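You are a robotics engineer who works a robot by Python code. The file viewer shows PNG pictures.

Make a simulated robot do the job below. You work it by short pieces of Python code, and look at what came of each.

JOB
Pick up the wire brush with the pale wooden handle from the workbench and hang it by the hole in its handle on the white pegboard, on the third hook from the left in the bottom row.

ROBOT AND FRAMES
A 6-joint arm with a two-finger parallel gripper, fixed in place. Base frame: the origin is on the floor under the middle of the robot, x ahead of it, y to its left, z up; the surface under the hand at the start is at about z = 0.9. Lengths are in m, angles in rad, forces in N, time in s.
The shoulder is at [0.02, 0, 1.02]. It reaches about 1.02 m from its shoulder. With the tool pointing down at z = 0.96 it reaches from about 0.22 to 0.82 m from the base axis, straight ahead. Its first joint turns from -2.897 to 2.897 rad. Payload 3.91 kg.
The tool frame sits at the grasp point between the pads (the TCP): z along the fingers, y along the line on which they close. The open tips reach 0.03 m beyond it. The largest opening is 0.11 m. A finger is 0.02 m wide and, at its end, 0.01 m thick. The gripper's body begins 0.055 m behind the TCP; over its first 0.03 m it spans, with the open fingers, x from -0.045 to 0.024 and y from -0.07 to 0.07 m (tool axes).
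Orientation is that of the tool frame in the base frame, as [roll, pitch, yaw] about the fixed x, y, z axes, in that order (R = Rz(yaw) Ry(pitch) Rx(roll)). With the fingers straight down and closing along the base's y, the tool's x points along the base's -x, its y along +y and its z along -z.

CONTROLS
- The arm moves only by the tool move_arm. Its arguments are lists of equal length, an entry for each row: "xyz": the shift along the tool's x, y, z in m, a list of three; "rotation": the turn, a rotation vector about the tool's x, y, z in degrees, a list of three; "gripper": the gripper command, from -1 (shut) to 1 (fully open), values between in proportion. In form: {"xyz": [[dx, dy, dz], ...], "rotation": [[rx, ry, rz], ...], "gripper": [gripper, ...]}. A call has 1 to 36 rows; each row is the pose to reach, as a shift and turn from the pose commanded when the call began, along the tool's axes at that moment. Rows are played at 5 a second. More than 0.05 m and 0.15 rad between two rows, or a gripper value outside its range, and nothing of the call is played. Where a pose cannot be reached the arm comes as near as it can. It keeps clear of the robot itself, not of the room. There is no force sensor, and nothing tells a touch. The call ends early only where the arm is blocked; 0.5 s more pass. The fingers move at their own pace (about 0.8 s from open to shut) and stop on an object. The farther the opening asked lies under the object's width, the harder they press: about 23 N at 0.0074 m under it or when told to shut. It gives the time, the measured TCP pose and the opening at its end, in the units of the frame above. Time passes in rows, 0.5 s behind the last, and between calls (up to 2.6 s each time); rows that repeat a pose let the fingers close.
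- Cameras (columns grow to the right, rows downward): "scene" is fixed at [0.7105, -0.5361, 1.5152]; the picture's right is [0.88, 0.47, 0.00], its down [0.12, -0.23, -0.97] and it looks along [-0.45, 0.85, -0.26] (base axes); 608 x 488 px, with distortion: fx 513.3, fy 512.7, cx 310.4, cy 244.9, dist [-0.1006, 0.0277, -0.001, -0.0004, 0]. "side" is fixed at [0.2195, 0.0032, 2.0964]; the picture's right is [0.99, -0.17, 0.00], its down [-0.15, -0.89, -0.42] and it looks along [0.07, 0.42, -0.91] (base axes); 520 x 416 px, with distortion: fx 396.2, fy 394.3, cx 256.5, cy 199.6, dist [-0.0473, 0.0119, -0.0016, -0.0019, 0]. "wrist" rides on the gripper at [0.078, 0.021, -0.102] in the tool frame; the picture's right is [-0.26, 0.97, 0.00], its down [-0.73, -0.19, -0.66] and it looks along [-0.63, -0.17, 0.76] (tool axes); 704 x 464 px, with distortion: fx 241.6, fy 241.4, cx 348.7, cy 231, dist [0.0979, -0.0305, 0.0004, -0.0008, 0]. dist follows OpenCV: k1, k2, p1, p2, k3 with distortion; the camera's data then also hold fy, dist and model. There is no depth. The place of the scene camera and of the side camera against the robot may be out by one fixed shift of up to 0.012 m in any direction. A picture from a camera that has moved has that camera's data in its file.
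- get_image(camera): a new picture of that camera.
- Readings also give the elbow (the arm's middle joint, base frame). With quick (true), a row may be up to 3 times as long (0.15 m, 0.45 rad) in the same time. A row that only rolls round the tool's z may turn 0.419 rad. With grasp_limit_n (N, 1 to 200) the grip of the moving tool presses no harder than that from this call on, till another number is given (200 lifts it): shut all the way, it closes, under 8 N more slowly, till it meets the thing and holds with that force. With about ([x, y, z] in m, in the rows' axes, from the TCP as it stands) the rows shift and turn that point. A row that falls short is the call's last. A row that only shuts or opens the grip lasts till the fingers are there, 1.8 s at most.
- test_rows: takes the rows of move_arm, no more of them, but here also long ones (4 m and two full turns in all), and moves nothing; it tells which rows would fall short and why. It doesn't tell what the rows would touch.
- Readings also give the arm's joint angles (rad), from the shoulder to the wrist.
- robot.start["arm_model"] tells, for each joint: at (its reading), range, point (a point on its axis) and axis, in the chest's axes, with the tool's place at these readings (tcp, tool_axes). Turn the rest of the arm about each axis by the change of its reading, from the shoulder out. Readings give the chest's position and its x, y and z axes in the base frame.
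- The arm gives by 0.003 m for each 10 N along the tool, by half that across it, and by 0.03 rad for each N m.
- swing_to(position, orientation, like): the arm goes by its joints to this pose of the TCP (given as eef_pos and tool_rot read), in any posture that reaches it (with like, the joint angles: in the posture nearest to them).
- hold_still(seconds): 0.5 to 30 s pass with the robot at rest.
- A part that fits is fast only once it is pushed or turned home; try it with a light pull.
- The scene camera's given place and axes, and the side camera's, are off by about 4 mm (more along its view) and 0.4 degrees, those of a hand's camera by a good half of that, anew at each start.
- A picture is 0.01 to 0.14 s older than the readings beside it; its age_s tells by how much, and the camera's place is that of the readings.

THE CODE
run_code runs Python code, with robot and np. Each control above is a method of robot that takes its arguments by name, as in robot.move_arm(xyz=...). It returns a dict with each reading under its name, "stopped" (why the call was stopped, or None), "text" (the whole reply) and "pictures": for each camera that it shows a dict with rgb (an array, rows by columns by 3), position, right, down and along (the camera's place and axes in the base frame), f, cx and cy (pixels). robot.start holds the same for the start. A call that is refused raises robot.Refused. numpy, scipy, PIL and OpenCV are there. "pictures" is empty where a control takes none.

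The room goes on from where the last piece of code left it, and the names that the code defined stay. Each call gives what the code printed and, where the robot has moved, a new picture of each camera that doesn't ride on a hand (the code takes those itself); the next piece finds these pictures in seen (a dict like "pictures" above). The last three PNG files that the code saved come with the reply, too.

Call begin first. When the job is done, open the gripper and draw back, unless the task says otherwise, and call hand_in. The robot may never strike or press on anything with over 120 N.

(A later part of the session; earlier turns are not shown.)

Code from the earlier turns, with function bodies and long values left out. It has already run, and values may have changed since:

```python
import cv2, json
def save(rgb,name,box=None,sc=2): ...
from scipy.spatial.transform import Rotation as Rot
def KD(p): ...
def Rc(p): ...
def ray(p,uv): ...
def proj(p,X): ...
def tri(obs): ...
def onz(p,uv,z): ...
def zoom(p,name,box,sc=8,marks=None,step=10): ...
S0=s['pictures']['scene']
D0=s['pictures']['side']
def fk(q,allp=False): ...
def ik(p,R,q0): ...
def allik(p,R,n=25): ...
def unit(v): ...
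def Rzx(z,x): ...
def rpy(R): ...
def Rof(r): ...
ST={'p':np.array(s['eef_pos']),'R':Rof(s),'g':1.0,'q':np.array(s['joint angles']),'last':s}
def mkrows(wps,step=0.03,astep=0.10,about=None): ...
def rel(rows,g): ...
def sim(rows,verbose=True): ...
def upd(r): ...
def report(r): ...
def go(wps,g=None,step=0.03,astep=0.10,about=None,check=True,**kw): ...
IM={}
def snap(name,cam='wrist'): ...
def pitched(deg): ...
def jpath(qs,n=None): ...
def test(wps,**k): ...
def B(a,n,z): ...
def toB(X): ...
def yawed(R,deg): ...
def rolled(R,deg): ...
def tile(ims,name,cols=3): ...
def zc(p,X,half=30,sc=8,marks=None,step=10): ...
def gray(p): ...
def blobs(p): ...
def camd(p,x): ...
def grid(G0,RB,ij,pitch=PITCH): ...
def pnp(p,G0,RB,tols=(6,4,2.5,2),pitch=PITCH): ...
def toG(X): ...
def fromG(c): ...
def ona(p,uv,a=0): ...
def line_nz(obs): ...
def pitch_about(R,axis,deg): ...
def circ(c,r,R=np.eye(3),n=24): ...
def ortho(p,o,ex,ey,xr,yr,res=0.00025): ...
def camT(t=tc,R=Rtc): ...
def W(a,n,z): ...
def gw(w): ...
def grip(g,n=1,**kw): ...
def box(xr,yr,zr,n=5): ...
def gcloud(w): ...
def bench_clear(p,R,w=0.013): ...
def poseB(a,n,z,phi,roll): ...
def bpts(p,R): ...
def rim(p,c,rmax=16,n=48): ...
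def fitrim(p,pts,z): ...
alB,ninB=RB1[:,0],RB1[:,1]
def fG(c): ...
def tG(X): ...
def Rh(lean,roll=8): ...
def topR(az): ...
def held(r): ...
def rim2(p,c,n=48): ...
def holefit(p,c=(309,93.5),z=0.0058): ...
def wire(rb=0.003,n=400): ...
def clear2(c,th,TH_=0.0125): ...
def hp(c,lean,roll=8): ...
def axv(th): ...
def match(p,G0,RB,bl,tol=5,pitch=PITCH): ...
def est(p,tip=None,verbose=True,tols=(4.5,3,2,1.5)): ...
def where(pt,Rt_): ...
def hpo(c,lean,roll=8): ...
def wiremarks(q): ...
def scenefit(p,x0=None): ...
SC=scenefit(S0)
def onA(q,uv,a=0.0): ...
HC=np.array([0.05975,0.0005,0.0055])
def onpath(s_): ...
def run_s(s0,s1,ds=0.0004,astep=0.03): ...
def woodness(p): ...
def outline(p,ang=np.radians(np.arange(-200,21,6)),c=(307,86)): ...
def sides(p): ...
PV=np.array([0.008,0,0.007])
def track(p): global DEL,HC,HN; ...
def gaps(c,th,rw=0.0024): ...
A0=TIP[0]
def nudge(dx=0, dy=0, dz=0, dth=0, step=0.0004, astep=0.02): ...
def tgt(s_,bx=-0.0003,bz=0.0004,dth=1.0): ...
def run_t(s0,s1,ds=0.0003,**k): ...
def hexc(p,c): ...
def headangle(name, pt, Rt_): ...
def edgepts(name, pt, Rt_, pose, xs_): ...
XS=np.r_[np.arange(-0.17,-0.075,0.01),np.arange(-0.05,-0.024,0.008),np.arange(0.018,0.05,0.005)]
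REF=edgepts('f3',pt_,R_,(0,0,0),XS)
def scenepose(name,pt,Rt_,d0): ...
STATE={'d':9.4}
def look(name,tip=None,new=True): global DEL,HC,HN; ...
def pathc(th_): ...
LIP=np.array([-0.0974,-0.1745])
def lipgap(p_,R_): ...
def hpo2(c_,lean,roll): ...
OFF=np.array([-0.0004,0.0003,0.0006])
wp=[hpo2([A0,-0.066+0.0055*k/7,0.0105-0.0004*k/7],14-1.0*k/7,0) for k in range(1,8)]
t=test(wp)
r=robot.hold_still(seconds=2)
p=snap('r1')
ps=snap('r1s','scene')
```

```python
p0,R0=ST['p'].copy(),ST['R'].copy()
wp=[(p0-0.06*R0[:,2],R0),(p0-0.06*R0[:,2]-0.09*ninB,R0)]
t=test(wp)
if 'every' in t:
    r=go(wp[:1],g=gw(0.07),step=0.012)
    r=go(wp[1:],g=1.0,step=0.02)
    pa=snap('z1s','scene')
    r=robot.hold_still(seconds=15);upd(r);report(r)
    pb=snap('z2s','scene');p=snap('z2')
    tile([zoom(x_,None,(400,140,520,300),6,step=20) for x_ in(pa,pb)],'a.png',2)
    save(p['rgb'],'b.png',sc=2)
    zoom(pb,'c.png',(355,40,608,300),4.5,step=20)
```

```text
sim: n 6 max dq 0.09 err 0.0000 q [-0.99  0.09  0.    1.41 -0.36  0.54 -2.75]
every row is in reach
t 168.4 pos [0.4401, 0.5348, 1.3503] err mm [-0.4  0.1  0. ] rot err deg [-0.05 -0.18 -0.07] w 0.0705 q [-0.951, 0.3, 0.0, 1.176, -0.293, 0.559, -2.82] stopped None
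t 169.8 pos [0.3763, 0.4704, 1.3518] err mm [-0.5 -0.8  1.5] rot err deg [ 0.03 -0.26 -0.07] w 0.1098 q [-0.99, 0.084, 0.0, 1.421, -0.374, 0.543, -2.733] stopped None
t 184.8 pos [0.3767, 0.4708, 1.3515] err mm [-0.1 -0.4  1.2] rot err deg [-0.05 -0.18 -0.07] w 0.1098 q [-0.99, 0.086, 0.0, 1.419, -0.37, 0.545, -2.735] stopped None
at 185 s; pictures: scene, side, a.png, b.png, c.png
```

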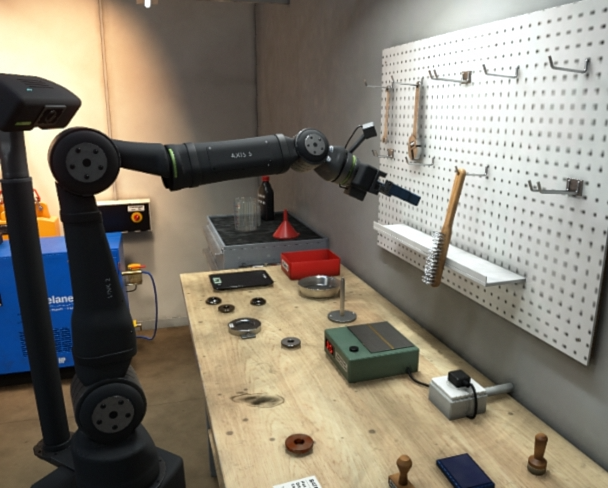

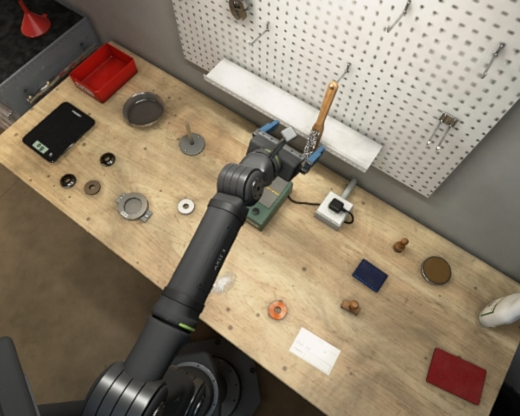

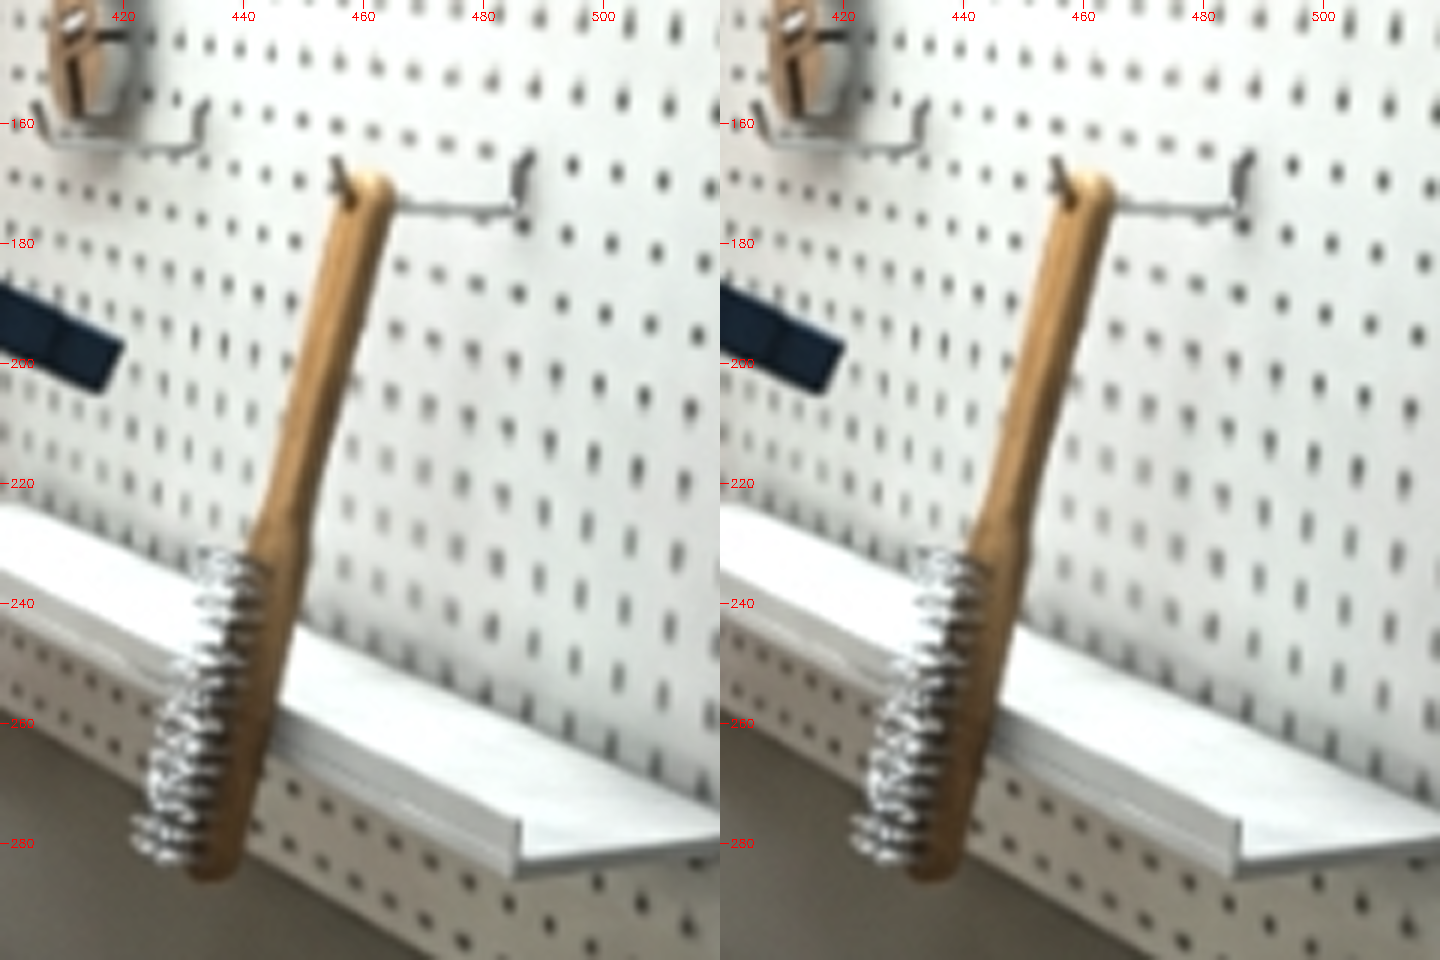

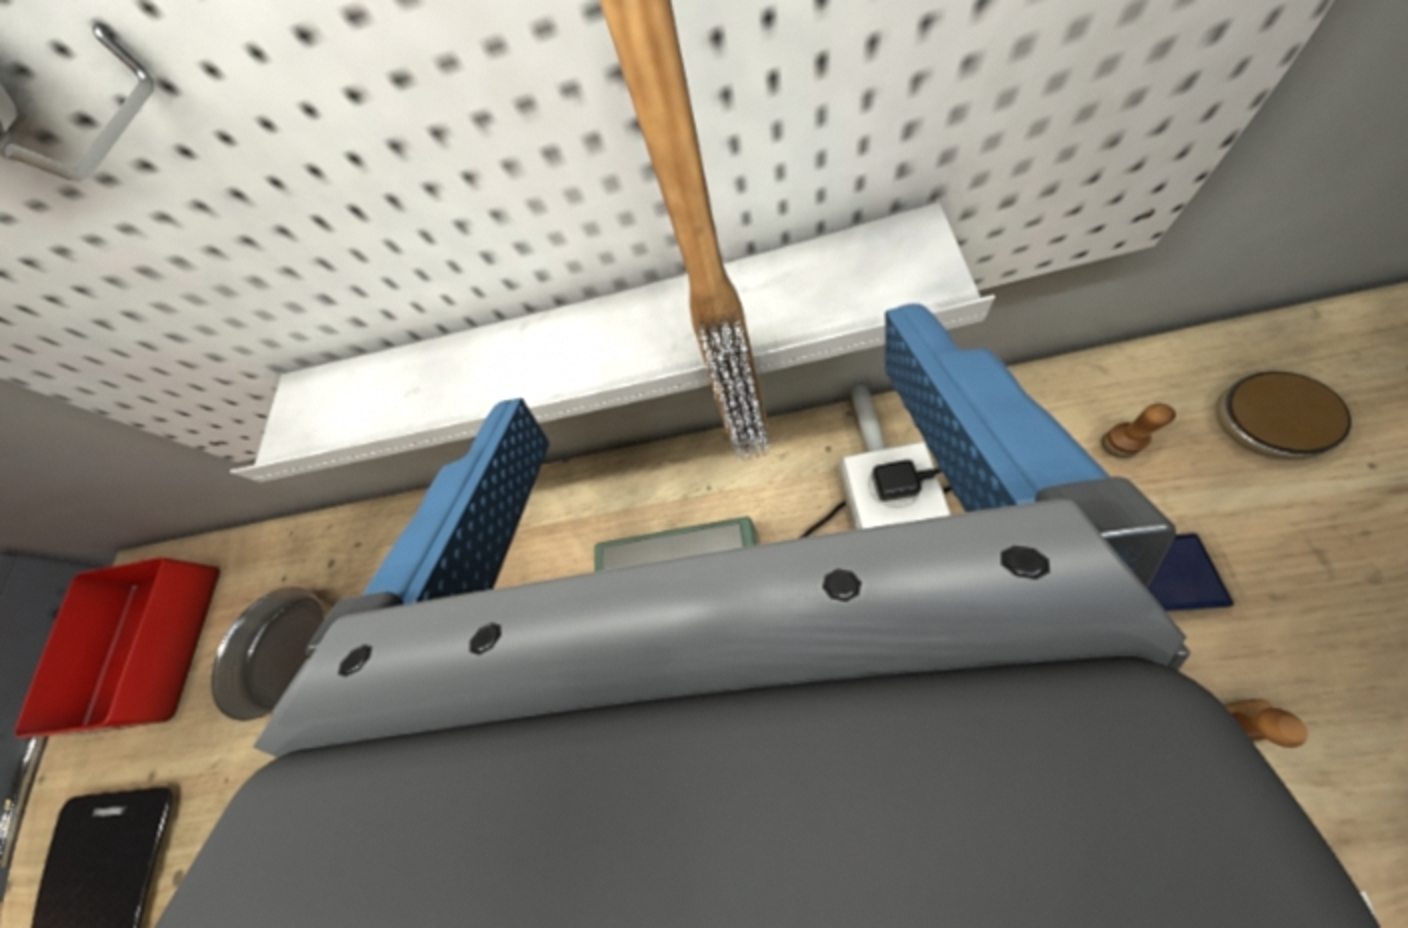

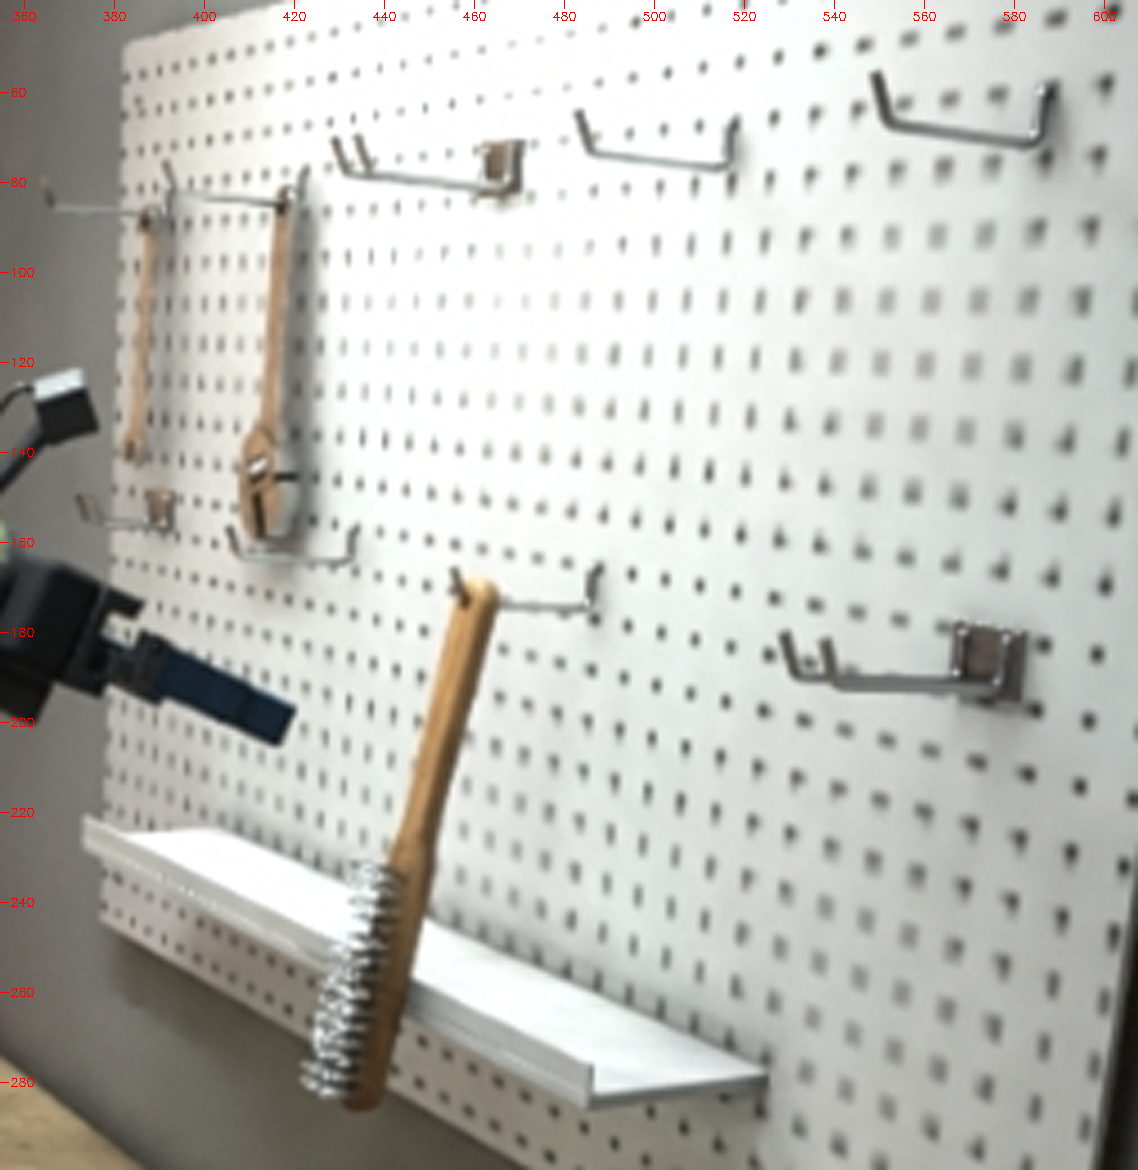

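```python
pd_=snap('z3d','side');ps=snap('z3s','scene')
def dimg(a,b):
    a=cv2.GaussianBlur(np.asarray(a['rgb']).astype(np.float32),(0,0),0.8);b=cv2.GaussianBlur(np.asarray(b['rgb']).astype(np.float32),(0,0),0.8)
    b*=np.median(a)/np.median(b)
    return cv2.resize(np.clip(np.abs(a-b)*4,0,255).astype(np.uint8),None,fx=1.6,fy=1.6)
tile([dimg(S0,ps),dimg(D0,pd_)],'a.png',2)
top=onA(SC,(460.5,172.5));bot=onA(SC,(435.5,283))
print('lean deg',np.degrees(np.arctan2(top[1]-bot[1],top[2]-bot[2])),top,bot)
```

```text
lean deg 10.439290678681344 [ 0.     -0.0688  0.0126] [ 0.     -0.1141 -0.2332]
at 185 s; pictures: a.png
```

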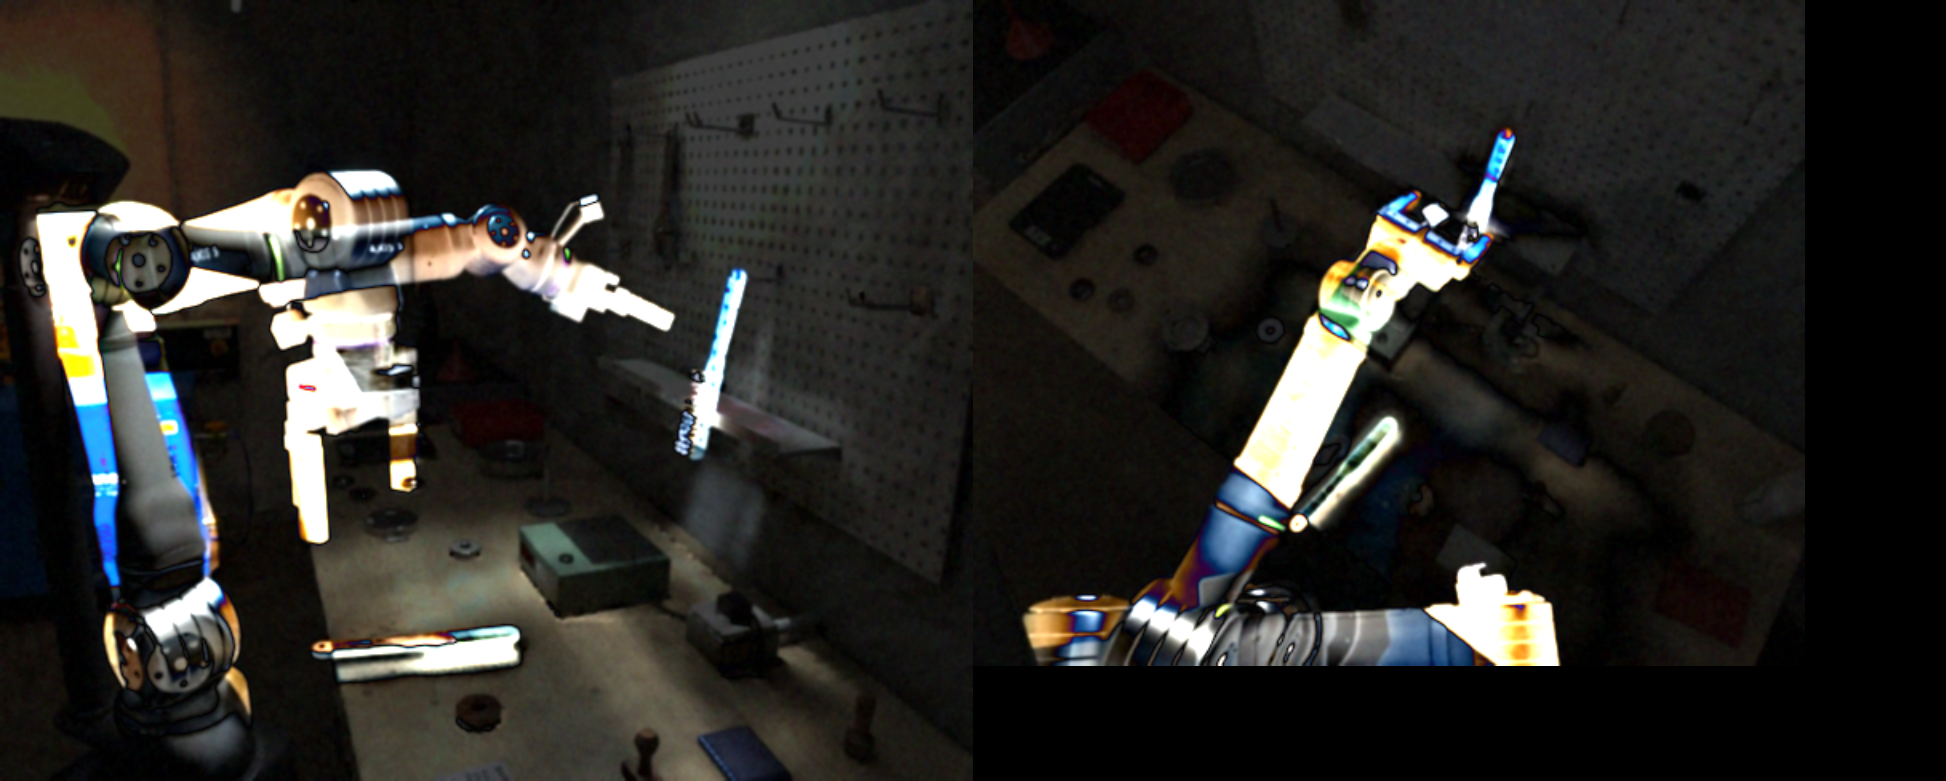

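Request:
hand_in()

```text
Handed in.
```

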